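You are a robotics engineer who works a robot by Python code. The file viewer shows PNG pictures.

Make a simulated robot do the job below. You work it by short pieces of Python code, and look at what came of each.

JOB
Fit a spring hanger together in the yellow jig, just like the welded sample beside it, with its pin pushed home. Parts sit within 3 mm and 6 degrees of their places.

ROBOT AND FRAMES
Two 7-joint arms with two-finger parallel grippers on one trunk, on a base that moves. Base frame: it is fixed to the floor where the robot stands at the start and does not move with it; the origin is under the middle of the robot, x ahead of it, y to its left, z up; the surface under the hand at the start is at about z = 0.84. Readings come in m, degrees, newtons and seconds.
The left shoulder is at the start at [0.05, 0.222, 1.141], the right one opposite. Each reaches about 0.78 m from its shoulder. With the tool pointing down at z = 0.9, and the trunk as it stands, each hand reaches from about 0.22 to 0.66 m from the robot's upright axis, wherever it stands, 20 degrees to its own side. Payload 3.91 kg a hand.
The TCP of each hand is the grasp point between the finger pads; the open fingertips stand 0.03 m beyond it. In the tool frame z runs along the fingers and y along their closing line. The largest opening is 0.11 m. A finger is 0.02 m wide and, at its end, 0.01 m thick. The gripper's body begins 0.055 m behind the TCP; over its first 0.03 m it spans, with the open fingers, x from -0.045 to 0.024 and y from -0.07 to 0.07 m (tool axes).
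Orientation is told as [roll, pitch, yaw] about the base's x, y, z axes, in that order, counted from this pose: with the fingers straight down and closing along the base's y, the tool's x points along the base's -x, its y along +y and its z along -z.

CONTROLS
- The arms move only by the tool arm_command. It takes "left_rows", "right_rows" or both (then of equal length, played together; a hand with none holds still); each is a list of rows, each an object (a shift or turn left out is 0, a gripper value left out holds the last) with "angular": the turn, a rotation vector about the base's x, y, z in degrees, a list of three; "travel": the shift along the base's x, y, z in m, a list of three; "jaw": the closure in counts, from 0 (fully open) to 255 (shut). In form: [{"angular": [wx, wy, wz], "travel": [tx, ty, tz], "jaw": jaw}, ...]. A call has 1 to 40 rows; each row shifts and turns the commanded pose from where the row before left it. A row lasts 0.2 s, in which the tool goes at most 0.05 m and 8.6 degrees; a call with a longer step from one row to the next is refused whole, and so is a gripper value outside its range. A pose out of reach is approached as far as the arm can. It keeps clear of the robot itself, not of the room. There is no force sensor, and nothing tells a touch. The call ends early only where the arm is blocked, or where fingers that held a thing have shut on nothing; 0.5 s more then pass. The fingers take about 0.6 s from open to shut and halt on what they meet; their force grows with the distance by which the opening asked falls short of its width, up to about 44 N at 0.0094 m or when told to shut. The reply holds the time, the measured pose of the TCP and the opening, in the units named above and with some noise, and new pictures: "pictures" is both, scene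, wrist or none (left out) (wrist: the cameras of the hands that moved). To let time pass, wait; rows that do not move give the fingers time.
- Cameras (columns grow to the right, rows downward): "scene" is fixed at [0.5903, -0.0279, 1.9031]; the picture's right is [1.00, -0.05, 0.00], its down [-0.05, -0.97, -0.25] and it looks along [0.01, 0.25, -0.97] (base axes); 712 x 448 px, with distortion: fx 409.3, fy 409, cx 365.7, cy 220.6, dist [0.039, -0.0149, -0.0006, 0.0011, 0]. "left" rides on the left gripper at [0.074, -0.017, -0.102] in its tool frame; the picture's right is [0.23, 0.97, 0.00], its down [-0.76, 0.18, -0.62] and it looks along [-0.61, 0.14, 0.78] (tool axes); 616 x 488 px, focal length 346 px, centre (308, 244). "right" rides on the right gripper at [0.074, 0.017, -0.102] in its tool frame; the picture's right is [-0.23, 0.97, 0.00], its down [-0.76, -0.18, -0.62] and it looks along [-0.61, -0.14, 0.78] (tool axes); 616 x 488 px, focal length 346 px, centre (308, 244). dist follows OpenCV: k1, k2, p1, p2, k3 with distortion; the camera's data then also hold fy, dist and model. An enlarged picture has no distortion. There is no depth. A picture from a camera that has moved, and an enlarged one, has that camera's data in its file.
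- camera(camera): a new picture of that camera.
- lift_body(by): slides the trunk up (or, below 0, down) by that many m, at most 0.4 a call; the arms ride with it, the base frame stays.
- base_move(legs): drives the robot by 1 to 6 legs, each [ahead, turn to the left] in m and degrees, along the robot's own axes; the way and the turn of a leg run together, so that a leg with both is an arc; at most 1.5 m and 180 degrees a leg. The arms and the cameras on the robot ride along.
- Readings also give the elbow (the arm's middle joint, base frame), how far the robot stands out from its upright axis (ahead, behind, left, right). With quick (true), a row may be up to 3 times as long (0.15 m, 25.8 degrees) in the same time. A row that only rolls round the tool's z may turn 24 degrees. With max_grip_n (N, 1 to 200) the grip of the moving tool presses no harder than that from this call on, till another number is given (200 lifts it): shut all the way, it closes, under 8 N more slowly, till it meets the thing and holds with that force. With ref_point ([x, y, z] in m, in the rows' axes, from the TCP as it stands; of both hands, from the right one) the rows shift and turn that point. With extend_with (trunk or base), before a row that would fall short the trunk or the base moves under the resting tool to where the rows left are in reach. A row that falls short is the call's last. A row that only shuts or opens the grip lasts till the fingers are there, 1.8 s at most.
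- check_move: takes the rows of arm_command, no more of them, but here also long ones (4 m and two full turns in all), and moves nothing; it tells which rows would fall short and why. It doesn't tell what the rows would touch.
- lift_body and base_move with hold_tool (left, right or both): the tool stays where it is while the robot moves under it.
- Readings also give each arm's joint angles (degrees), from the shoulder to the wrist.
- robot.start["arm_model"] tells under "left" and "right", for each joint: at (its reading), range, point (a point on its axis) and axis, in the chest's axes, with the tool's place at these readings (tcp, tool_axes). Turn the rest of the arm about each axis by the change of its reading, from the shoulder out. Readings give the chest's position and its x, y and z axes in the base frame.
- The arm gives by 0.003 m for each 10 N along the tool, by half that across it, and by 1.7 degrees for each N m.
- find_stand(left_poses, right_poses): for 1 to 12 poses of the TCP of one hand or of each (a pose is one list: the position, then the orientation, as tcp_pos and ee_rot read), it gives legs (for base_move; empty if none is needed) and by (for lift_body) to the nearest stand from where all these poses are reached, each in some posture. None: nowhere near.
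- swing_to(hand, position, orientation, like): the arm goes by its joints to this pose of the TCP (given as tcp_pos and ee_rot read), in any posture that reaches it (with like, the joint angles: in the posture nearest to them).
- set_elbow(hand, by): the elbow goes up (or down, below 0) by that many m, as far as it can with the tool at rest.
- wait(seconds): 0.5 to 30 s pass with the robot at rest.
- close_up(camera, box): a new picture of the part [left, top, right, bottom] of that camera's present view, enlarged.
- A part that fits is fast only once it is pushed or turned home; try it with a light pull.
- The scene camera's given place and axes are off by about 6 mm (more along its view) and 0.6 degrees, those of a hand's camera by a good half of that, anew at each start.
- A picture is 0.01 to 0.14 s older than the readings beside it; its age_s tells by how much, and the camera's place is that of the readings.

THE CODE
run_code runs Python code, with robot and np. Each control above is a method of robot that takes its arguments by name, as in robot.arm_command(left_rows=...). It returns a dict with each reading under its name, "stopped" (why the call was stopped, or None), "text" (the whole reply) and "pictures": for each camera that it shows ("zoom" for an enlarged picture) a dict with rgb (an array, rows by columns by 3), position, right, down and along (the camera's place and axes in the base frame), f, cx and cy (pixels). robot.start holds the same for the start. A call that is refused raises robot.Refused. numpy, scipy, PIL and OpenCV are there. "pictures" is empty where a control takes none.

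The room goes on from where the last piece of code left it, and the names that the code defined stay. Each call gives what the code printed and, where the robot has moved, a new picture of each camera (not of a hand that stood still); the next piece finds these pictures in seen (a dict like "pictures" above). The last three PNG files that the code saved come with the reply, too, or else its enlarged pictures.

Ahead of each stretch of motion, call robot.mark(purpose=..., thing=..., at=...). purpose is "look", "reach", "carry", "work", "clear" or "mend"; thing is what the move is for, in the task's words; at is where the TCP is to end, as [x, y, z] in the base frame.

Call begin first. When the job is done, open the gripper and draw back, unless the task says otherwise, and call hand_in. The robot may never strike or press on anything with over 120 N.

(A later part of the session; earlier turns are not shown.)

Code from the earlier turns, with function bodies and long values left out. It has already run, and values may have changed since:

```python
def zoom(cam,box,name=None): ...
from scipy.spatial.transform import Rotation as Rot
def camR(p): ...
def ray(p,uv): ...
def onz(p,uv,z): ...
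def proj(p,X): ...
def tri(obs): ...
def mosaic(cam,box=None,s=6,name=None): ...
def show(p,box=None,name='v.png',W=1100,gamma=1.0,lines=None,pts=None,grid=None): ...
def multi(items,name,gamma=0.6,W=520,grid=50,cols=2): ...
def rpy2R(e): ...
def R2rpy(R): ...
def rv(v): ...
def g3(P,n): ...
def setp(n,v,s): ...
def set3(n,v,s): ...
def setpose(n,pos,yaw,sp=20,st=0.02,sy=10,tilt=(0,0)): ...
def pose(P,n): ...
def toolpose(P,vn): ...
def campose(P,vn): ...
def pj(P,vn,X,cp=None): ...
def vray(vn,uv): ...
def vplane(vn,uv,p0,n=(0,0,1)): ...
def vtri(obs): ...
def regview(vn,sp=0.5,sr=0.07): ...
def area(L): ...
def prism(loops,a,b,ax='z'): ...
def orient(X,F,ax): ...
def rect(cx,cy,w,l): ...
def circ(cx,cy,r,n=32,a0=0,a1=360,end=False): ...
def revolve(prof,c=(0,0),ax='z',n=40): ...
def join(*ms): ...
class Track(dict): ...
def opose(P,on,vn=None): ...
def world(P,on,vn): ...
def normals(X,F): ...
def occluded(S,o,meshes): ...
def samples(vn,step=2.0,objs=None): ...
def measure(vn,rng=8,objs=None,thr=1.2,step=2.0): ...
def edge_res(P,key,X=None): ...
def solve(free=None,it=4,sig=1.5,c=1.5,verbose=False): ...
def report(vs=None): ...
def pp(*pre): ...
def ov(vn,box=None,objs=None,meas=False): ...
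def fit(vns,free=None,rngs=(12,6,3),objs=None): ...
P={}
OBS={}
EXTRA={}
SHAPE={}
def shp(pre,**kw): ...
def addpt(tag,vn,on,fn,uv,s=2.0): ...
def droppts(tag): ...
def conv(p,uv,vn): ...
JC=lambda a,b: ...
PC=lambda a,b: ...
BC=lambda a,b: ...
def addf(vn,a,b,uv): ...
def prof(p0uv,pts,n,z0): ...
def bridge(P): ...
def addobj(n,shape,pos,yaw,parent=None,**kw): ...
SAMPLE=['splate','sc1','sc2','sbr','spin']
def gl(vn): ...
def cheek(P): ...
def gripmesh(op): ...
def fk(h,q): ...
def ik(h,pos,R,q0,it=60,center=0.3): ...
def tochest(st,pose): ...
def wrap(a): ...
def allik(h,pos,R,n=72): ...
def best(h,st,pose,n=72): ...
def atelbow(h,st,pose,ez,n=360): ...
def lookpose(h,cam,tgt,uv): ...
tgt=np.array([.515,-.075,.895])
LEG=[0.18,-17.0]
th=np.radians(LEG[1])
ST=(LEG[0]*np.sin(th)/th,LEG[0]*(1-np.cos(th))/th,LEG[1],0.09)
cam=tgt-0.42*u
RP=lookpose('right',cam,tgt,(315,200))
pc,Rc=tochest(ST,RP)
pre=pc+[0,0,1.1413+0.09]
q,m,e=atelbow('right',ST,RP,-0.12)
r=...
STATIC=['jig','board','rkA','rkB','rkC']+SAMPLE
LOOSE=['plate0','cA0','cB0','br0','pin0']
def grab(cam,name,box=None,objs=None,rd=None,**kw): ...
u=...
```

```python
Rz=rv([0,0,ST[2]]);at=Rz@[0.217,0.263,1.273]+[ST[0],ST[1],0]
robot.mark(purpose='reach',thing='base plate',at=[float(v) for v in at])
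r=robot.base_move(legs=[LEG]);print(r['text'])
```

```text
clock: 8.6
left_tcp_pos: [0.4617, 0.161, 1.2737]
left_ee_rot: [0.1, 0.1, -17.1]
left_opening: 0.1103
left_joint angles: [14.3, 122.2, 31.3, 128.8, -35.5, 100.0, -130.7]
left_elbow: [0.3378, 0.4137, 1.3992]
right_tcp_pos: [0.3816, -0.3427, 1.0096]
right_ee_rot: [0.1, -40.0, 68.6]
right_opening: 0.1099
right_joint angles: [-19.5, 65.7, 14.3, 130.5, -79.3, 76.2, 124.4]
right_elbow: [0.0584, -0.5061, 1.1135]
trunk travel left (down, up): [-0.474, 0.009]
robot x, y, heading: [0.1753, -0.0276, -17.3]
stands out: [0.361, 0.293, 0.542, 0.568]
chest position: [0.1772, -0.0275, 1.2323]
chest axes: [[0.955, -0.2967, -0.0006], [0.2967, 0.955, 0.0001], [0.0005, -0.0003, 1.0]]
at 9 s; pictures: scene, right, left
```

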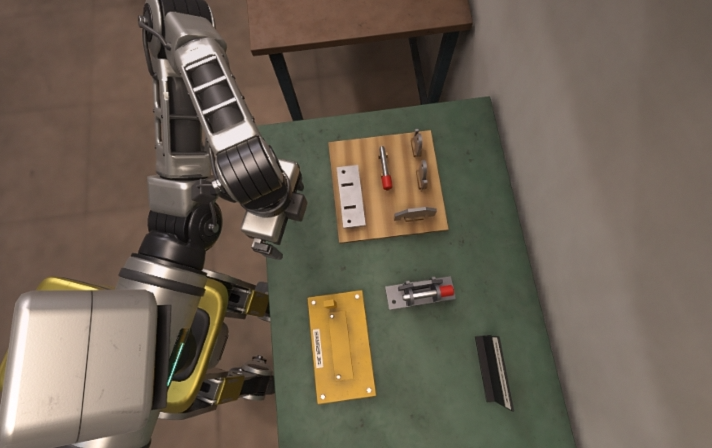

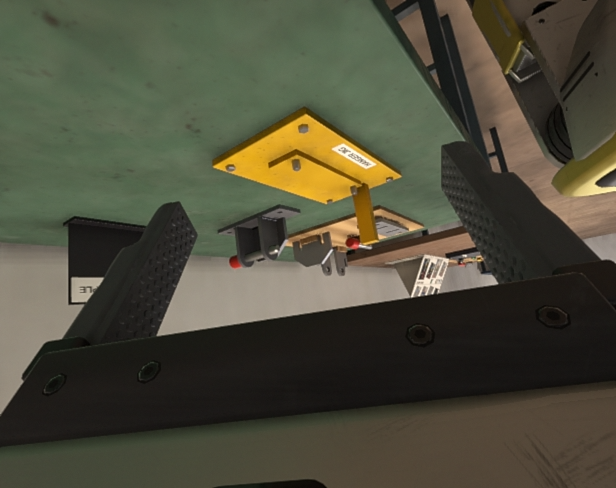

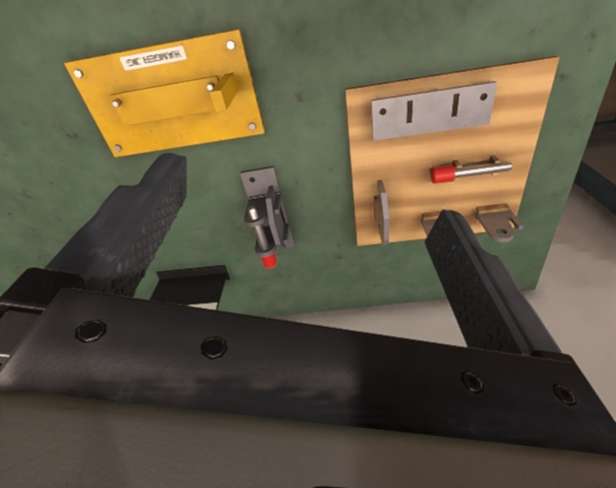

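```python
RBOX=[200,95,440,300]
grab('right','R2',RBOX,rd=r);grab('left','L2',[55,20,570,280],rd=r)
fit(['R2','L2'],free=['R2.','L2.'],rngs=(14,8,5))
ALLV=['S0','L0','R0','R1','L1','R2','L2']
fit(['R2','L2'],rngs=(5,));fit(ALLV,rngs=(3,));report(['R2','L2'])
pp('scene.','left.','right.','L2.','R2.','fg_','pl_','jg_','ck_','br_','pn_','jig.','plate0.','board.','cA0.','cB0.','br0.','pin0.')
multi([ov('R2')],'a.png',W=1400,grid=200,cols=1)
multi([ov('L2',objs=['board','cA0'])],'b.png',W=1400,grid=200,cols=1)
ST=(0.1772,-0.0275,-17.26,0.0905)
for z in(1.0,0.96,0.92,0.88):
  for ez in(-0.05,-0.08,-0.11,-0.14):
    q,m,e=atelbow('left',ST,[.557,.3256,z,0,0,94],ez);print(z,np.round(q),round(m),e)
```

```text
R2 picture pose [ 382.2628 -343.3838 1009.206 ] [  0.2237 -40.0243  68.5484] reading [ 381.6 -342.7 1009.6] [  0.1 -40.   68.6]
L2 picture pose [ 463.6839  159.2052 1274.5633] [  0.0931  -0.027  -17.2934] reading [ 461.7  161.  1273.7] [  0.1   0.1 -17.1]
('R2', 'jig') 537 med 0.49 out 5% | ('R2', 'board') 105 med 0.34 out 0% | ('R2', 'rkA') 124 med 0.32 out 3% | ('R2', 'rkB') 3 med 0.14 out 0% | ('R2', 'rkC') 110 med 0.55 out 0% | ('R2', 'splate') 216 med 0.14 out 0% | ('R2', 'sc1') 133 med 0.27 out 3% | ('R2', 'sc2') 140 med 0.16 out 1% | ('R2', 'sbr') 137 med 0.18 out 2% | ('R2', 'spin') 132 med 0.23 out 3% | ('R2', 'plate0') 228 med 0.31 out 0% | ('R2', 'cA0') 224 med 0.15 out 1% | ('R2', 'cB0') 142 med 0.11 out 2% | ('R2', 'br0') 297 med 0.15 out 2% | ('R2', 'pin0') 168 med 0.36 out 5% | ('L2', 'jig') 499 med 0.27 out 2% | ('L2', 'board') 145 med 0.34 out 3% | ('L2', 'rkA') 121 med 0.21 out 0% | ('L2', 'rkB') 55 med 0.23 out 0% | ('L2', 'rkC') 109 med 0.32 out 1% | ('L2', 'splate') 182 med 0.21 out 2% | ('L2', 'sc1') 210 med 0.20 out 4% | ('L2', 'sc2') 197 med 0.20 out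 1% | ('L2', 'sbr') 247 med 0.18 out 5% | ('L2', 'spin') 142 med 0.23 out 3% | ('L2', 'plate0') 353 med 0.15 out 0% | ('L2', 'cA0') 258 med 0.18 out 0% | ('L2', 'cB0') 45 med 0.10 out 0% | ('L2', 'br0') 279 med 0.15 out 1% | ('L2', 'pin0') 193 med 0.23 out 0% | 
scene. x=-0.60(0.75) y=4.46(0.80) z=-2.77(2.18) rx=0.26(0.03) ry=-0.62(0.04) rz=0.09(0.04) f=0.11(0.19)
left. x=3.48(0.39) y=-2.67(0.20) z=1.48(0.78) rx=0.07(0.04) ry=-0.62(0.05) rz=0.11(0.05) f=-0.01(0.07)
right. x=-0.26(0.36) y=0.64(0.20) z=2.00(0.75) rx=-0.16(0.04) ry=-0.31(0.05) rz=0.02(0.04) f=-0.04(0.05)
L2. x=-0.43(0.26) y=-0.26(0.25) z=-0.28(0.24) rx=-0.07(0.04) ry=-0.00(0.04) rz=-0.05(0.04)
R2. x=0.30(0.30) y=0.20(0.29) z=-0.32(0.25) rx=0.00(0.04) ry=0.00(0.04) rz=-0.05(0.04)
fg_ x=9.52(0.09) y=55.41(0.25) z=29.13(0.82)
pl_ w=58.02(0.07) l=169.91(0.18) t=8.03(0.04) hx=-11.93(0.03) hy=69.92(0.07) hr=5.23(0.02) sx=-5.98(0.05) sy=31.98(0.04) sl=32.32(0.09) sw=8.41(0.04)
jg_ w=139.20(0.15) l=249.11(0.25) t=9.76(0.05) h=8.00(0.04) pw=43.38(0.06) pl=159.39(0.17) dr=3.43(0.02) dh=12.44(0.04) qx=-9.86(0.05) qy=96.93(0.10) qw=23.58(0.06) ql=13.58(0.05) qh=83.96(0.10) oy=0.11(0.03) ox=-0.17(0.04) dR=4.96(0.02) dc=3.54(0.07)
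ck_ t=8.06(0.03) x0=-28.01(0.06) x1=28.94(0.05) hx=-10.03(0.05) hz=61.87(0.08) hr=8.33(0.04) R=17.87(0.04) nx=16.30(0.06) nw=8.42(0.09) nb=26.24(0.21) hh=51.94(0.10) c=1.88(0.10) cz=2.94(0.20) tx=-6.78(0.30) tl=28.89(0.59) td=2.54(0.48) tc=2.41(0.97) tcz=1.36(0.60) k=48.79(0.38)
br_ t=8.11(0.03) l=107.87(0.14) h0=43.91(0.10) h1=69.93(0.10) tl=43.95(0.17) ny=31.94(0.07) nw=8.80(0.12) nd=26.42(0.22) c=1.90(0.43) cz=1.76(0.31)
pn_ r=8.01(0.03) R=12.92(0.03) hl=32.03(0.08) l=88.85(0.13) c=1.98(0.05) tr=5.43(0.03) tl=4.77(0.09)
jig. x=515.10(0.30) y=-52.98(0.34) z=857.29(0.53) rx=0.01(0.02) ry=0.01(0.02) rz=4.62(0.05)
plate0. x=557.56(0.47) y=325.68(0.37) z=865.28(0.54) rx=-0.01(0.02) ry=0.00(0.02) rz=3.90(0.05)
board. x=655.30(0.53) y=357.25(0.44) z=849.08(0.54) rx=0.01(0.02) ry=-0.03(0.02) rz=3.88(0.05)
cA0. x=743.79(0.64) y=458.50(0.56) z=856.43(0.56) rx=0.09(0.09) ry=0.06(0.11) rz=93.97(0.10)
cB0. x=750.21(0.59) y=363.77(0.50) z=856.44(0.55) rx=-0.11(0.13) ry=-0.01(0.15) rz=-86.04(0.14)
br0. x=722.09(0.51) y=261.70(0.42) z=849.18(0.55) rx=0.05(0.08) ry=0.03(0.06) rz=93.90(0.06)
pin0. x=654.61(0.54) y=370.37(0.44) z=869.90(0.55) rx=0.06(0.06) ry=0.24(0.96) rz=3.90(0.07)
1.0 [ -62.   69.   60.  124. -100.   92.  -54.] 4 [-0.025   0.5064 -0.0505]
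1.0 [ -49.   66.   52.  124. -103.   99.  -55.] 16 [-0.0238  0.4999 -0.0802]
1.0 [ -39.   62.   46.  124. -107.  105.  -56.] 10 [-0.0198  0.4909 -0.1089]
1.0 [ -29.   57.   42.  124. -111.  111.  -59.] 4 [-0.012   0.4781 -0.1402]
0.96 [ -64.   70.   53.  122. -104.   85.  -53.] 2 [-0.0232  0.5071 -0.0495]
0.96 [ -52.   66.   45.  122. -107.   90.  -55.] 14 [-0.0264  0.4996 -0.0784]
0.96 [ -41.   61.   40.  122. -111.   97.  -57.] 18 [-0.0267  0.4883 -0.1108]
0.96 [ -34.   56.   37.  122. -115.  103.  -60.] 12 [-0.024   0.476  -0.1381]
0.92 [ -63.   72.   44.  119. -108.   77.  -53.] 3 [-0.0154  0.5088 -0.0502]
0.92 [ -50.   66.   36.  119. -111.   83.  -55.] 16 [-0.0236  0.4995 -0.0816]
0.92 [ -43.   61.   33.  119. -114.   89.  -57.] 23 [-0.0278  0.4888 -0.1088]
0.92 [ -36.   56.   32.  119. -118.   95.  -60.] 20 [-0.0292  0.4739 -0.1391]
0.88 [ -59.   74.   32.  115. -110.   69.  -51.] 7 [-0.0011  0.5117 -0.0503]
0.88 [ -49.   69.   27.  115. -114.   75.  -54.] 17 [-0.0137  0.5026 -0.0794]
0.88 [ -42.   63.   25.  115. -117.   81.  -57.] 24 [-0.0229  0.4903 -0.1085]
0.88 [ -36.   56.   25.  115. -121.   88.  -61.] 27 [-0.0291  0.473  -0.1407]
at 9 s; pictures: a.png, b.png
```

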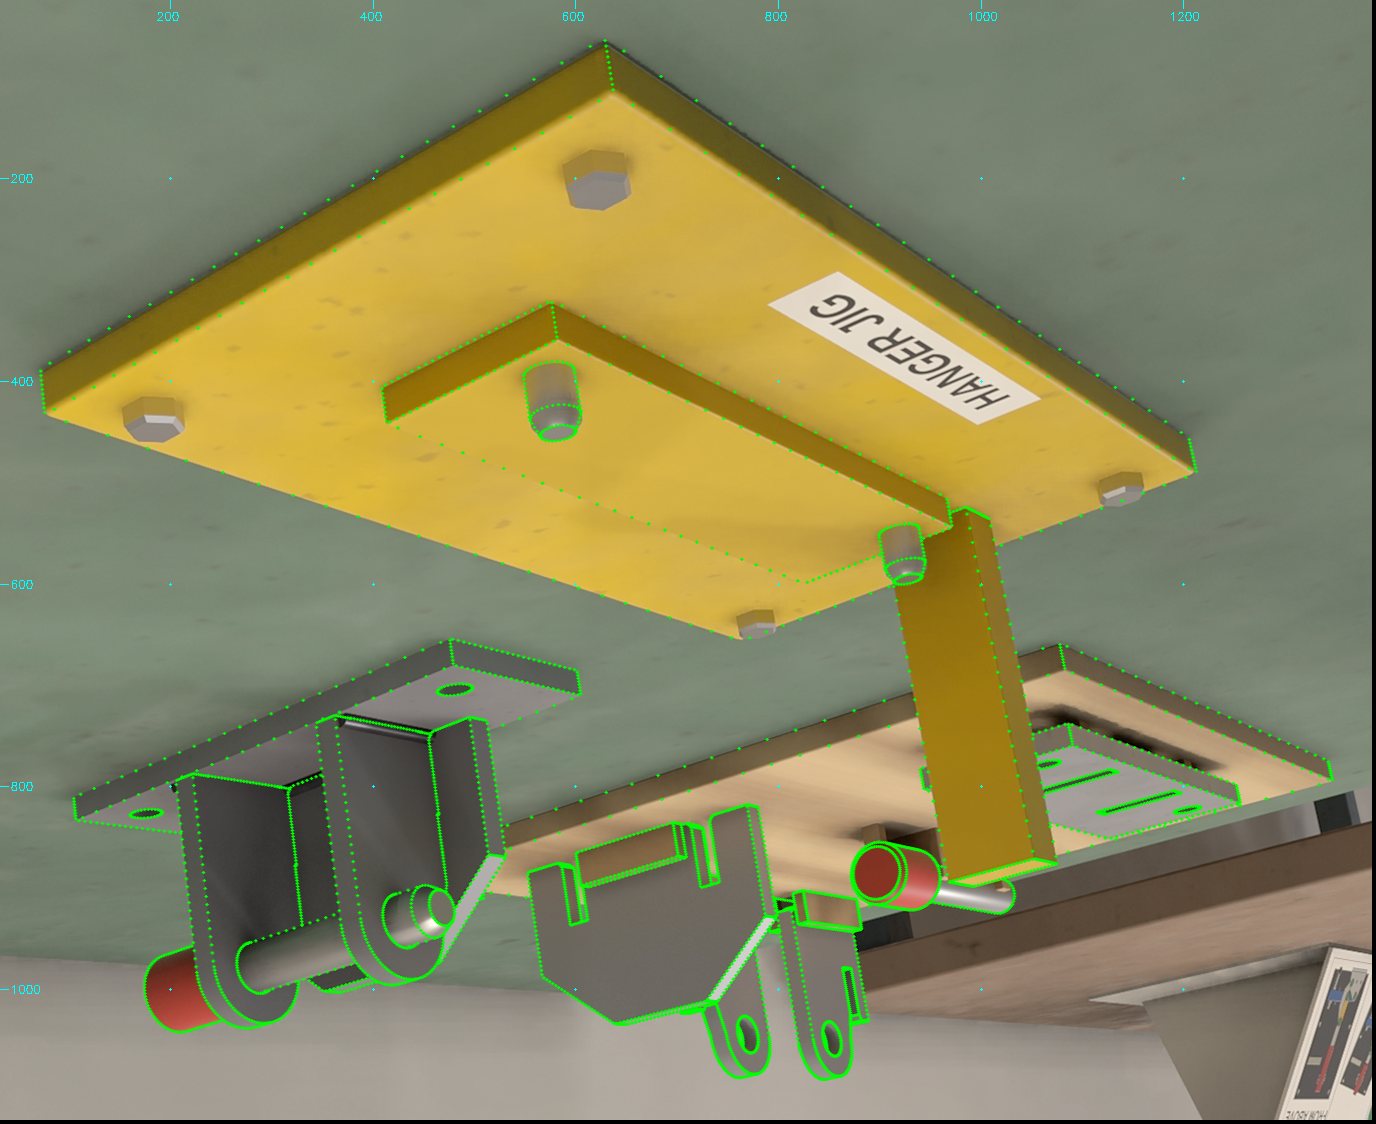

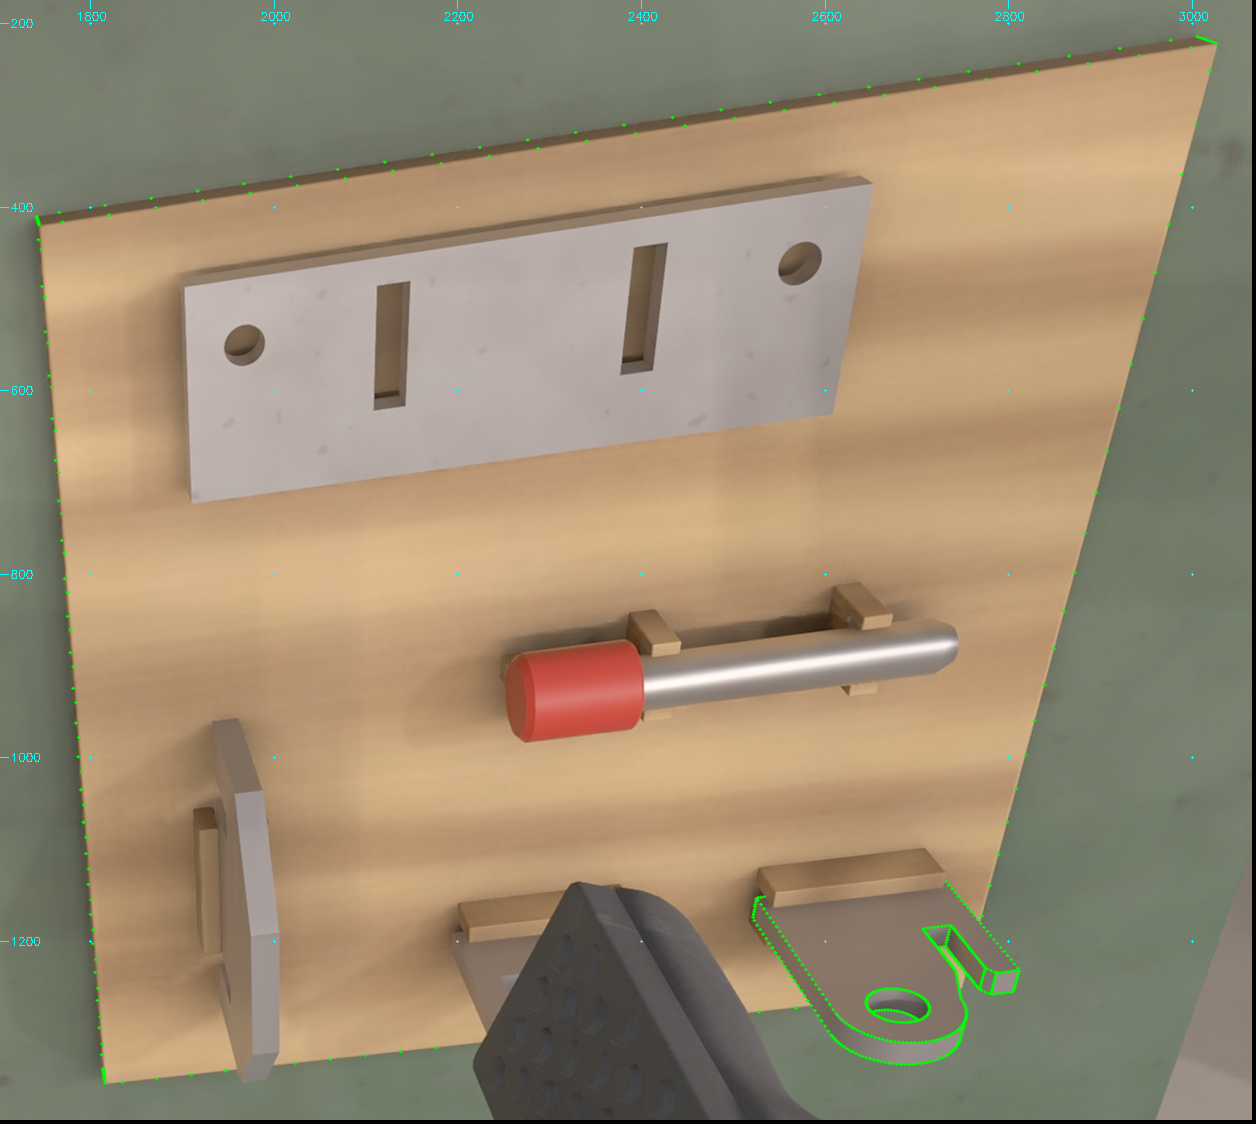

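```python
def frombase(st,p): return rv([0,0,st[2]])@p+[st[0],st[1],1.1413+st[3]]
q0=np.array(r['left_joint angles']);pre=[.5576,.3257,1.0,0,0,93.9]
q1,m,e=atelbow('left',ST,pre,-0.10);print(q1)
for s in np.linspace(0,1,11):
    p,R,ps,ax=fk('left',q0+(q1-q0)*s);print(frombase(ST,p),np.round(R2rpy(rv([0,0,ST[2]])@R)),frombase(ST,ps[3]))
```

```text
[ -41.4198   62.9371   47.1909  123.6838 -105.5615  102.8717  -56.03  ]
[0.4628 0.1596 1.2741] [  0.   0. -17.] [0.3403 0.4124 1.3982]
[0.4882 0.1657 1.2582] [ -1.  -1. -10.] [0.364  0.4216 1.3742]
[0.5122 0.1725 1.2393] [-3. -1. -2.] [0.3823 0.4296 1.3466]
[0.5341 0.1809 1.2172] [-5. -1.  7.] [0.3944 0.4365 1.3166]
[0.5532 0.1916 1.192 ] [-7. -0. 17.] [0.4001 0.4423 1.2851]
[0.5687 0.2051 1.164 ] [-8.  1. 28.] [0.3992 0.447  1.2534]
[0.5796 0.2219 1.1334] [-8.  2. 40.] [0.3916 0.4505 1.2227]
[0.585  0.2424 1.1008] [-6.  4. 53.] [0.3777 0.4528 1.1941]
[0.5838 0.2667 1.0669] [-5.  4. 66.] [0.3579 0.4536 1.1687]
[0.5749 0.2945 1.0328] [-2.  3. 80.] [0.3331 0.4529 1.1474]
[0.5576 0.3257 1.    ] [-0. -0. 94.] [0.3039 0.4503 1.131 ]
at 9 s; pictures: none, as the robot has not moved
```

```python
fl=lambda a:[float(v) for v in a]
robot.mark(purpose='reach',thing='base plate',at=[.5576,.3257,.8825])
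r=robot.swing_to(hand='left',position=pre[:3],orientation=pre[3:],like=fl(q1));print(r['text'])
```

```text
clock: 11.2
left_tcp_pos: [0.5579, 0.3259, 0.9998]
left_ee_rot: [-0.2, 0.1, 94.2]
left_opening: 0.1103
left_joint angles: [-40.5, 62.7, 46.5, 123.5, -105.8, 103.2, -56.0]
left_elbow: [0.3045, 0.4506, 1.1276]
right_tcp_pos: [0.3818, -0.3426, 1.0097]
right_ee_rot: [0.1, -40.0, 68.6]
right_opening: 0.1099
right_joint angles: [-19.5, 65.7, 14.3, 130.6, -79.2, 76.2, 124.4]
right_elbow: [0.0576, -0.5099, 1.1157]
trunk travel left (down, up): [-0.474, 0.009]
robot x, y, heading: [0.1734, -0.0298, -17.4]
stands out: [0.361, 0.293, 0.557, 0.568]
chest position: [0.1774, -0.0273, 1.2321]
chest axes: [[0.9549, -0.297, -0.0001], [0.297, 0.9549, 0.0], [0.0001, 0.0, 1.0]]
at 11 s; pictures: scene, left
```

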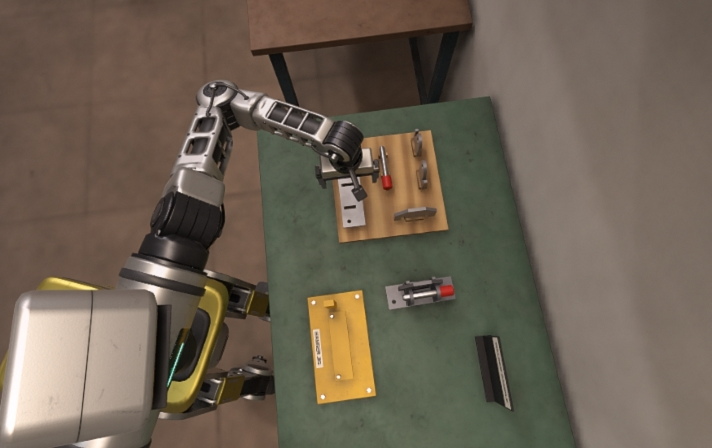

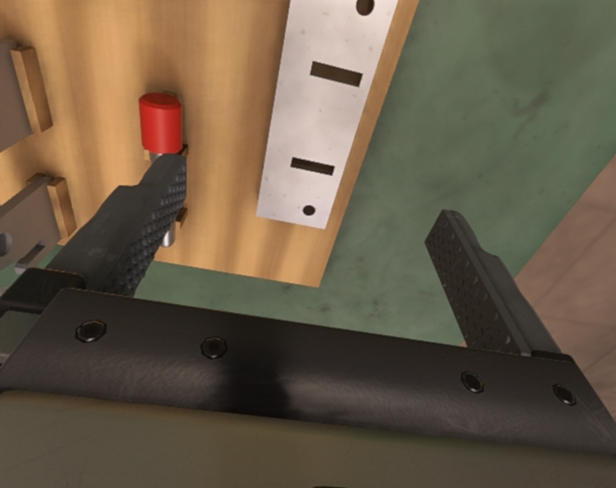

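```python
grab('left','L3',[0,0,430,300],rd=r)
fit(['L3'],free=['L3.'],rngs=(20,10,5));ALLV.append('L3')
fit(['L3'],rngs=(5,3));report(['L3'])
pp('left.','L3.','fg_','pl_','jig.','plate0.');print(toolpose(P,'L3')[1],R2rpy(toolpose(P,'L3')[0]))
CMD=np.array([557.6,325.7,1000,0,0,93.9])   # commanded pose, mm and degrees
def jaw(op): return int(np.clip(round(255*(1-op/110)),0,255))
def plan(wps,start=None,v=200,w=40,acc=500,blend=40,vend=None):
    W=np.array([CMD if start is None else start]+[np.array(a,float) for a in wps]);pts=[W[0]]
    for i in range(1,len(W)-1):
        a,b=W[i-1]-W[i],W[i+1]-W[i];la,lb=np.linalg.norm(a[:3]),np.linalg.norm(b[:3])
        bl=blend[i-1] if np.ndim(blend) else blend
        A=W[i]+a*min(0.5,bl/max(la,1e-6));B=W[i]+b*min(0.5,bl/max(lb,1e-6))
        pts+=list(np.linspace(pts[-1],A,60)[1:]);t=np.linspace(0,1,30)[1:,None];pts+=list((1-t)**2*A+2*t*(1-t)*W[i]+t*t*B)
    pts+=list(np.linspace(pts[-1],W[-1],60)[1:]);pts=np.array(pts);d=np.diff(pts,axis=0)
    ds=np.maximum(np.linalg.norm(d[:,:3],axis=1),np.linalg.norm(d[:,3:],axis=1)*v/w)+1e-9;s=np.r_[0,np.cumsum(ds)]
    sp=np.minimum(v,np.minimum(np.sqrt(2*acc*s),np.sqrt(2*acc*0.6*(s[-1]-s))));T=np.r_[0,np.cumsum(2*ds/(sp[1:]+sp[:-1]))]
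    n=int(np.ceil(T[-1]/0.2));tt=np.linspace(0,T[-1],n+1);Q=np.array([np.interp(tt,T,pts[:,k]) for k in range(6)]).T
    rows=[dict(travel=fl((b[:3]-a[:3])/1000),angular=fl(Rot.from_matrix(rpy2R(b[3:])@rpy2R(a[3:]).T).as_rotvec(degrees=True))) for a,b in zip(Q[:-1],Q[1:])]
    return rows,Q
def go(wps,op=None,oprow=0,tail=(),**kw):
    global CMD,r
    extra={k:kw.pop(k) for k in('max_grip_n',) if k in kw};head=kw.pop('head',[])
    rows,Q=plan(wps,**kw)
    if op is not None: rows[oprow]['jaw']=jaw(op)
    r=robot.arm_command(left_rows=list(head)+rows+list(tail),**extra);CMD=Q[-1].copy()
    print(len(rows),'rows; stopped',r['stopped'],'| cmd',CMD,'| at',r['left_tcp_pos'],r['left_ee_rot'],'open',r['left_opening'],'q',r['left_joint angles'],'elbow',r['left_elbow'],'chest',r['chest position'])
    if r['stopped']: print(r['text'])
    return r
G=np.r_[P['plate0.x'],P['plate0.y'],P['plate0.z']+17.5,0,0,P['plate0.rz']+90]
rows,Q=plan([G]);rows2,Q2=plan([G+[0,0,120,0,0,0],[515,-60,1003,0,0,94.6],[515,-53,910,0,0,94.6]],start=G)
print(len(rows),len(rows2));print(robot.check_move(left_rows=rows+rows2)['text'])
multi([ov('L3')],'a.png',W=1300,grid=200,cols=1)
```

```text
L3 picture pose [559.1989 326.3151 999.0525] [-0.1196  0.0863 94.1506] reading [557.9 325.9 999.8] [-0.2  0.1 94.2]
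('L3', 'board') 35 med 0.40 out 0% | ('L3', 'rkA') 122 med 0.35 out 0% | ('L3', 'rkB') 104 med 0.29 out 6% | ('L3', 'plate0') 258 med 0.15 out 0% | ('L3', 'cA0') 144 med 0.18 out 0% | ('L3', 'cB0') 25 med 0.19 out 0% | ('L3', 'pin0') 135 med 0.25 out 3% | 
left. x=3.81(0.28) y=-2.85(0.16) z=1.44(0.69) rx=0.02(0.03) ry=-0.57(0.04) rz=0.14(0.04) f=-0.03(0.05)
L3. x=-0.18(0.31) y=-0.42(0.31) z=-0.19(0.25) rx=0.05(0.04) ry=0.14(0.04) rz=-0.06(0.03)
fg_ x=9.55(0.09) y=55.55(0.19) z=29.37(0.70)
pl_ w=58.08(0.06) l=170.04(0.14) t=8.02(0.03) hx=-11.97(0.02) hy=69.96(0.06) hr=5.29(0.02) sx=-6.00(0.03) sy=32.00(0.03) sl=32.43(0.06) sw=8.44(0.03)
jig. x=515.26(0.24) y=-52.81(0.31) z=857.15(0.51) rx=0.01(0.01) ry=0.01(0.02) rz=4.64(0.04)
plate0. x=557.59(0.29) y=326.12(0.27) z=865.23(0.52) rx=-0.01(0.02) ry=0.01(0.02) rz=3.91(0.04)
[558.3675 325.6886 999.2325] [-0.0258  0.0348 94.1127]
6 17
every row is in reach
at 11 s; pictures: scene, a.png
```

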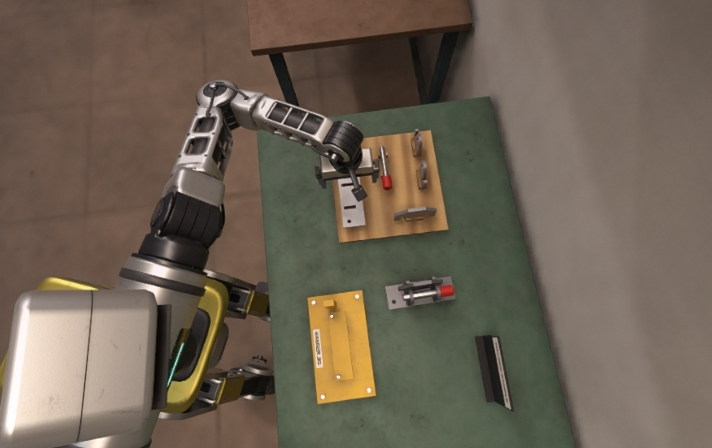

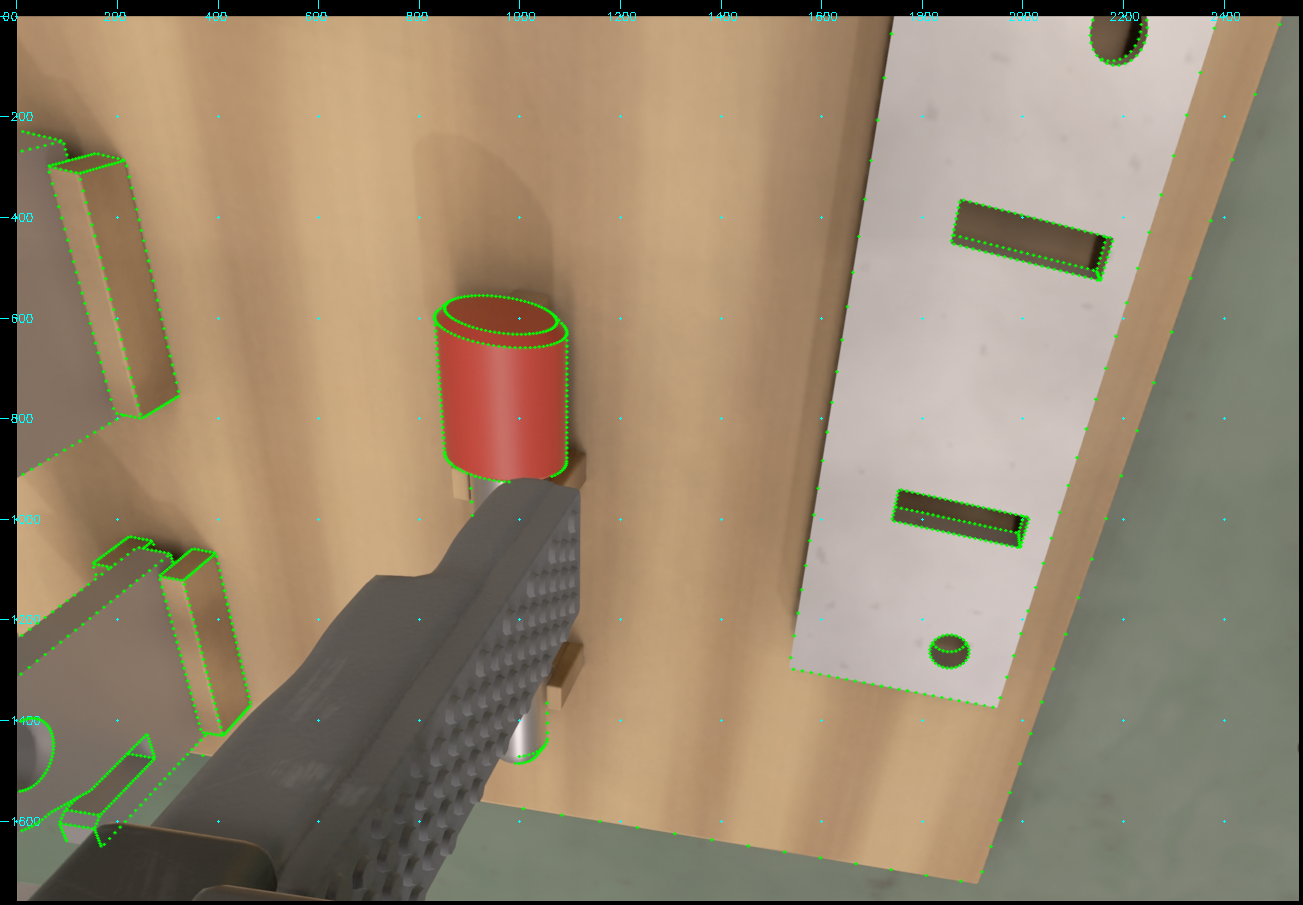

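```python
robot.mark(purpose='reach',thing='base plate',at=fl(G[:3]/1000))
go([G],op=78,v=150)
grab('left','L4',[0,0,616,350],rd=r)
fit(['L4'],free=['L4.'],rngs=(25,10,5,3));report(['L4']);ALLV.append('L4')
def tp(vn): Rt,pt=toolpose(P,vn);return np.r_[pt,R2rpy(Rt)]
print(tp('L4'),tp('L4')-CMD)
multi([ov('L4')],'a.png',W=1300,grid=200,cols=1)
```

```text
6 rows; stopped None | cmd [557.5933 326.1213 882.7334   0.       0.      93.9079] | at [0.5588, 0.3262, 0.8825] [-0.1, 0.1, 94.2] open 0.0781 q [-40.0, 61.1, 24.9, 115.1, -117.8, 83.2, -57.9] elbow [0.2986, 0.4441, 1.1172] chest [0.1772, -0.0273, 1.2321]
L4 picture pose [557.9402 326.1483 883.1331] [ 0.0281  0.0583 94.1445] reading [558.8 326.2 882.5] [-0.1  0.1 94.2]
('L4', 'board') 11 med 0.90 out 0% | ('L4', 'plate0') 199 med 0.34 out 8% | ('L4', 'pin0') 106 med 0.58 out 3% | 
[558.1269 325.8935 882.2294   0.0627   0.0428  94.1069] [ 0.5337 -0.2278 -0.504   0.0627  0.0428  0.199 ]
at 13 s; pictures: scene, left, a.png
```

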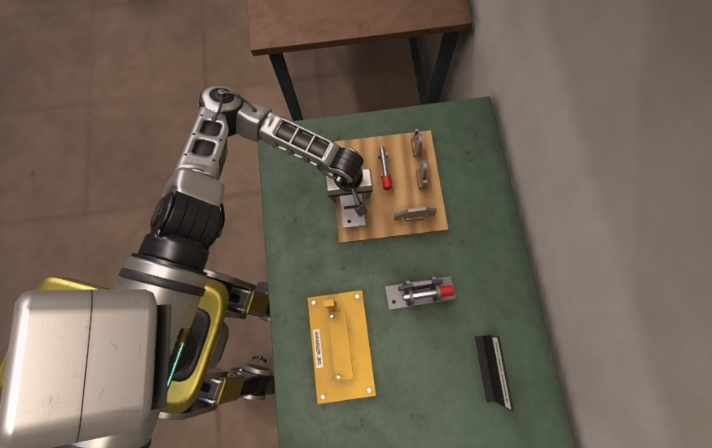

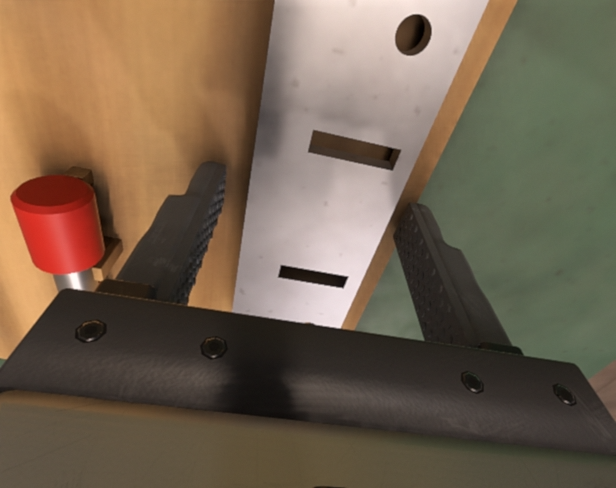

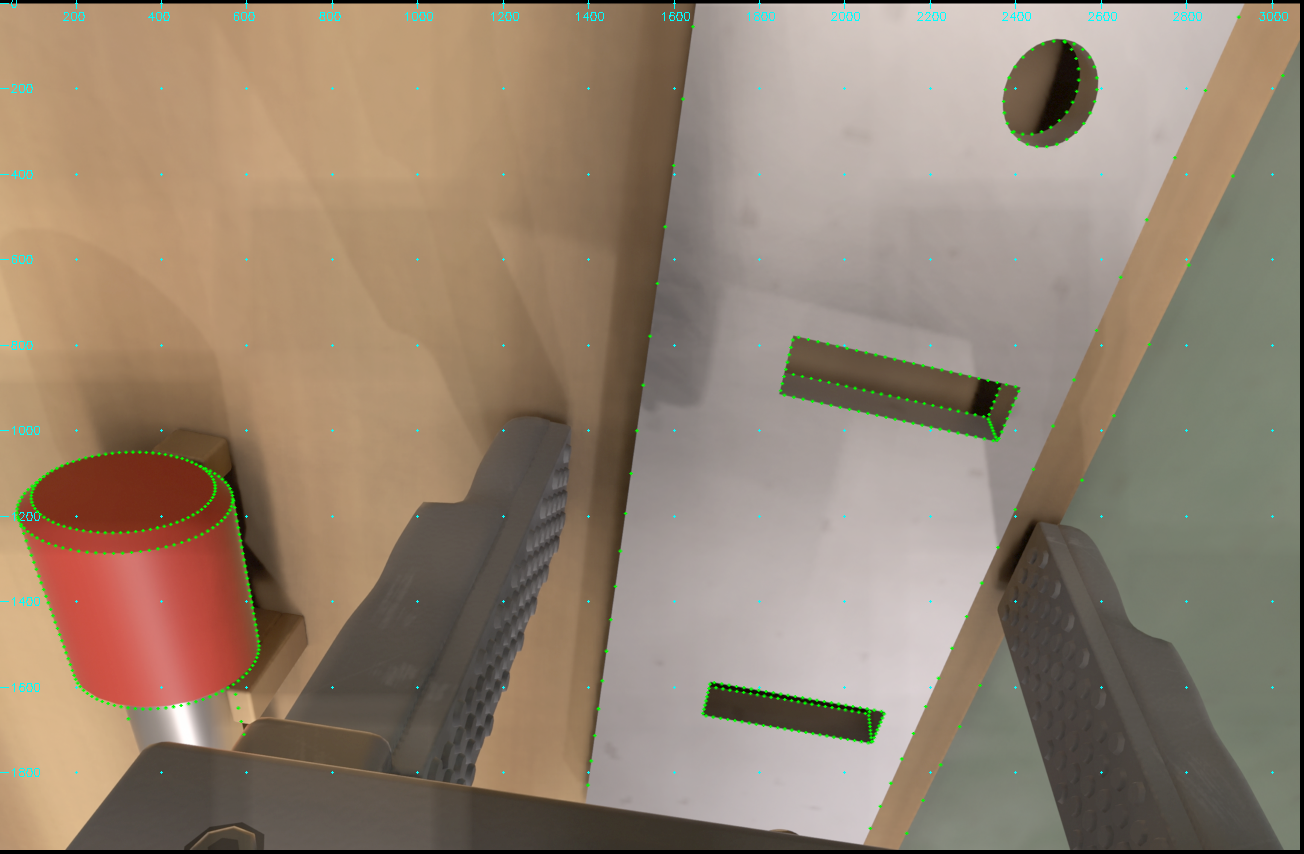

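```python
fit(['L4'],rngs=(4,3))
def J(x,y,z,yaw=90,rp=(0,0)):
    R,t=pose(P,'jig');return np.r_[R@[x,y,z]+t,rp[0],rp[1],P['jig.rz']+yaw]
ERR=np.array([0.5,-0.2,-0.5,0.05,0.05,0.2])
robot.mark(purpose='carry',thing='base plate',at=fl(J(0,0,25)[:3]/1000))
r=robot.arm_command(left_rows=[dict(jaw=255)]);print(r['left_opening'],r['stopped'])
assert 0.053<r['left_opening']<0.06
H=J(0,0,25+21)-ERR
go([np.r_[CMD[:2],1000,CMD[3:]],J(0,-15,143),H],blend=[60,30],v=180,acc=400)
```

```text
0.0575 None
19 rows; stopped None | cmd [514.8292 -52.4914 903.6357  -0.05    -0.05    94.439 ] | at [0.5157, -0.0512, 0.9035] [0.0, 0.3, 94.7] open 0.0575 q [56.1, 31.3, -81.8, 115.9, -120.3, 93.0, 13.5] elbow [0.5454, 0.2389, 1.0874] chest [0.1775, -0.0273, 1.2322]
at 19 s; pictures: scene, left
```

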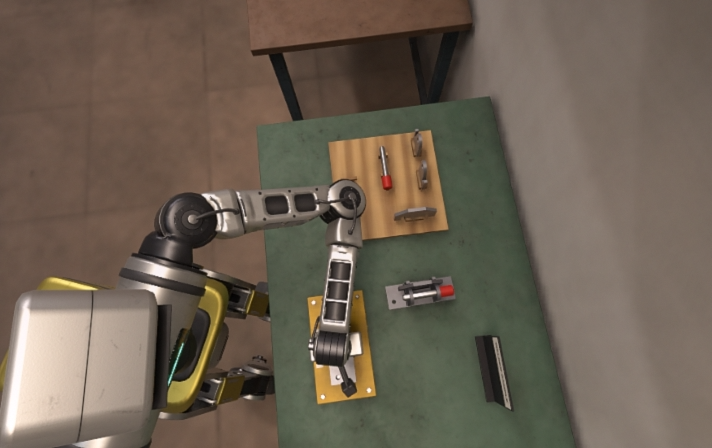

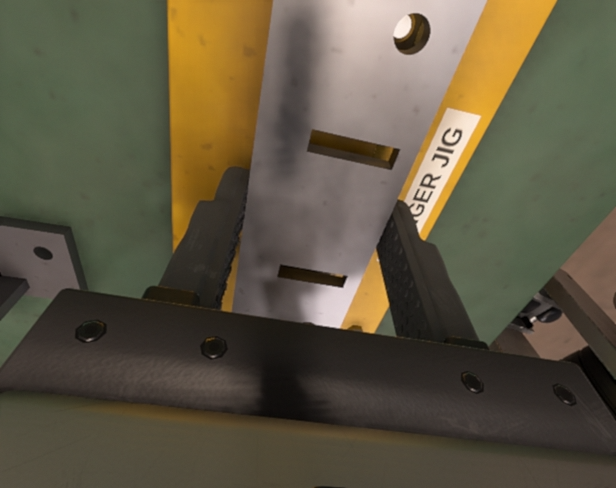

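```python
SBOX=[300,270,460,410]
def look(tag,objs,held,lbox=[0,0,616,350],scene=True,rngs=(20,10,5,3),free=()):
    L,R_,S='L'+tag,'R'+tag,'S'+tag
    grab('left',L,lbox,objs=STATIC+objs,rd=r)
    grab('right',R_,RBOX,objs=STATIC+objs,holder=L,tool=toolpose(P,'R2'));regview(R_,0.1,0.02)
    vs=[L,R_]
    if scene: grab('scene',S,SBOX,objs=STATIC+objs,holder=L)
    for rg in rngs:
        measure(L,rg);measure(R_,max(3,rg//2))
        solve([L+'.',R_+'.']+[h+'.' for h in held]+list(free),it=3,c=max(1,rg/3))
    for key in OBS:
        if key[0] in vs and key[1] in held+['jig','plateJ','splate']:
            e=edge_res(P,key);print(key,len(e),'med %.2f out %d%%'%(np.median(np.abs(e)),100*np.mean(np.abs(e)>2)),end=' | ')
    print();pp(*[h+'.' for h in held]);print('tool',tp(L),'minus cmd',tp(L)-CMD)
LOOSE.remove('plate0')
addobj('plate1','plate',[0,1,28.5],0,'jig',sp=5,st=1,sy=1)
look('5',LOOSE+['plate1'],['plate1'])
multi([ov('L5'),ov('R5',objs=['plate1','jig'])],'a.png',W=900,grid=200,cols=2)
```

```text
L5 picture pose [514.8471 -53.0441 902.9656] [-0.0108  0.1788 94.6021] reading [515.7 -51.2 903.5] [ 0.   0.3 94.7]
('L5', 'jig') 41 med 1.54 out 41% | ('L5', 'splate') 81 med 0.25 out 2% | ('L5', 'plate1') 198 med 0.33 out 0% | ('R5', 'jig') 347 med 0.84 out 2% | ('R5', 'splate') 207 med 0.19 out 0% | ('R5', 'plate1') 227 med 0.16 out 0% | 
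plate1. x=-0.06(0.03) y=0.43(0.04) z=28.67(0.04) rx=-0.23(0.02) ry=0.13(0.07) rz=-0.16(0.02)
tool [515.3461 -52.3841 903.0337   0.0145   0.2192  94.6199] minus cmd [ 0.5169  0.1073 -0.6021  0.0645  0.2692  0.1809]
at 19 s; pictures: a.png
```

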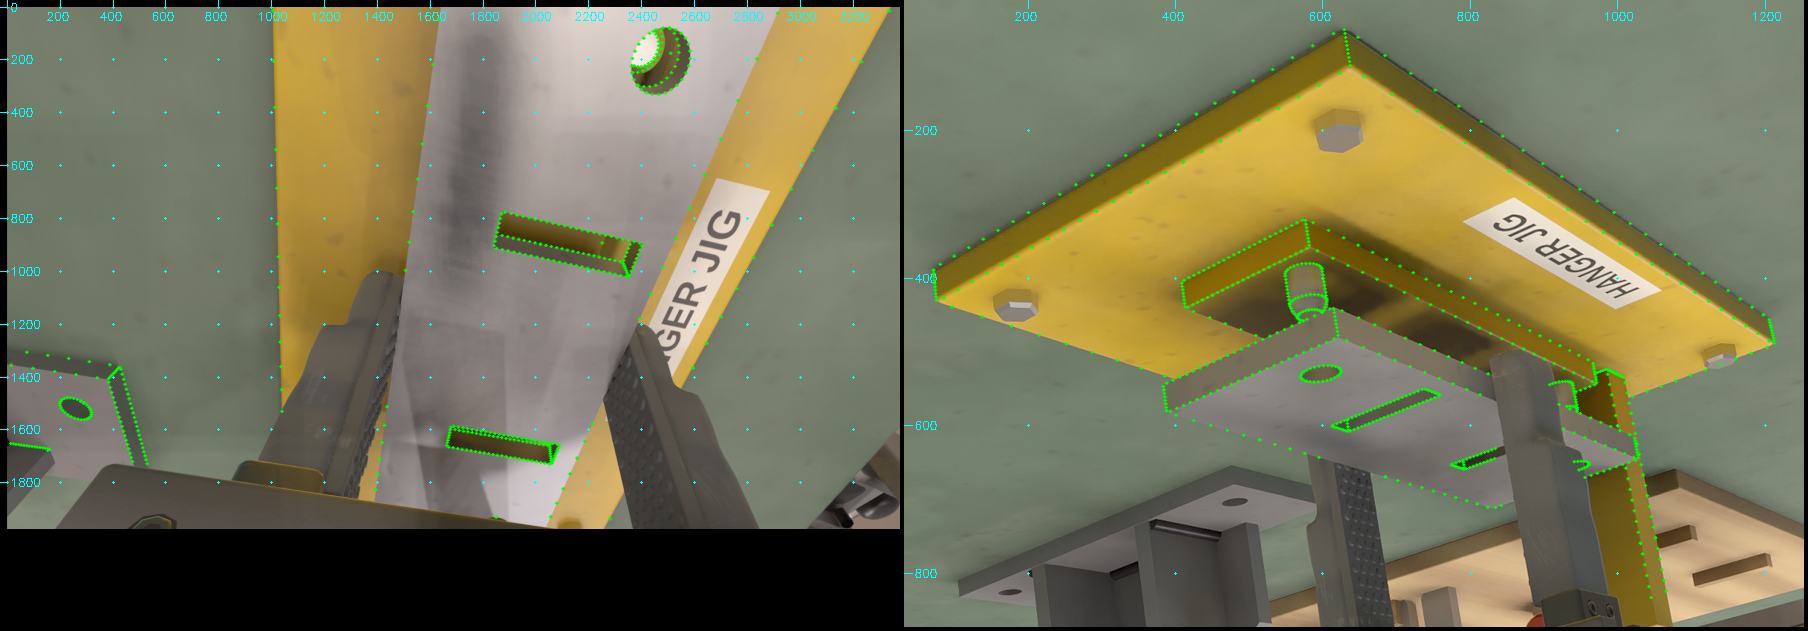

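```python
fit(['L5','R5','S5'],rngs=(4,3));pp('plate1.','jig.','left.');report(['S5'])
def target(on,pos,yaw=0,tilt=(0,0),par='jig',base=None):
    base=CMD if base is None else base
    R,t=opose(P,on);Rp,tp_=opose(P,par);Rd=Rp@rv([0,0,yaw])@rv([tilt[0],tilt[1],0]);td=Rp@np.array(pos,float)+tp_
    D=Rd@R.T;e=R2rpy(D@rpy2R(base[3:]));e[2]=base[5]+wrap(e[2]-base[5])
    return np.r_[D@(base[:3]-t)+td,e]
A=target('plate1',[0,0,23]);B=target('plate1',[0,0,8.03-0.6]);print(CMD,A,B)
go([A,B],v=25,acc=100,blend=1)
addobj('plate2','plate',[0,0,8.1],0,'jig',sp=5,st=1,sy=1)
look('6',LOOSE+['plate2'],['plate2'],scene=False)
multi([ov('L6'),ov('R6',objs=['plate2','jig'])],'a.png',W=900,grid=200,cols=2)
```

```text
plate1. x=-0.04(0.03) y=0.45(0.03) z=28.64(0.05) rx=-0.22(0.03) ry=0.15(0.07) rz=-0.13(0.02)
jig. x=515.30(0.14) y=-52.62(0.24) z=856.99(0.38) rx=0.02(0.01) ry=0.00(0.02) rz=4.63(0.03)
left. x=3.71(0.22) y=-2.81(0.13) z=1.95(0.52) rx=0.00(0.03) ry=-0.57(0.03) rz=0.16(0.03) f=-0.08(0.05)
('S5', 'jig') 249 med 0.48 out 10% | ('S5', 'splate') 210 med 0.27 out 0% | ('S5', 'sc1') 197 med 0.23 out 7% | ('S5', 'sc2') 210 med 0.20 out 3% | ('S5', 'sbr') 274 med 0.14 out 2% | ('S5', 'spin') 163 med 0.33 out 5% | ('S5', 'plate1') 133 med 0.64 out 14% | 
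[514.8292 -52.4914 903.6357  -0.05    -0.05    94.439 ] [514.8619 -53.0057 897.9892  -0.1964  -0.2738  94.5735] [514.8612 -53.0005 882.4193  -0.1964  -0.2738  94.5735]
6 rows; stopped None | cmd [514.8612 -53.0005 882.4193  -0.1964  -0.2738  94.5735] | at [0.5147, -0.0536, 0.882] [-0.2, -0.2, 94.7] open 0.0575 q [54.6, 30.6, -83.5, 113.5, -122.6, 91.1, 12.9] elbow [0.5395, 0.2338, 1.0789] chest [0.1777, -0.0272, 1.2322]
L6 picture pose [515.3157 -52.6528 882.7096] [-0.0279 -0.2448 94.7601] reading [514.7 -53.6 882. ] [-0.2 -0.2 94.7]
('L6', 'jig') 72 med 0.56 out 26% | ('L6', 'splate') 49 med 0.22 out 0% | ('L6', 'plate2') 187 med 0.26 out 1% | ('R6', 'jig') 271 med 0.46 out 10% | ('R6', 'splate') 198 med 0.25 out 1% | ('R6', 'plate2') 211 med 0.19 out 0% | 
plate2. x=-0.41(0.02) y=-0.15(0.02) z=8.39(0.04) rx=0.05(0.02) ry=0.05(0.07) rz=-0.02(0.02)
tool [515.0115 -53.1087 882.8546  -0.0547  -0.2343  94.7359] minus cmd [ 0.1503 -0.1082  0.4354  0.1416  0.0395  0.1624]
at 20 s; pictures: scene, left, a.png
```

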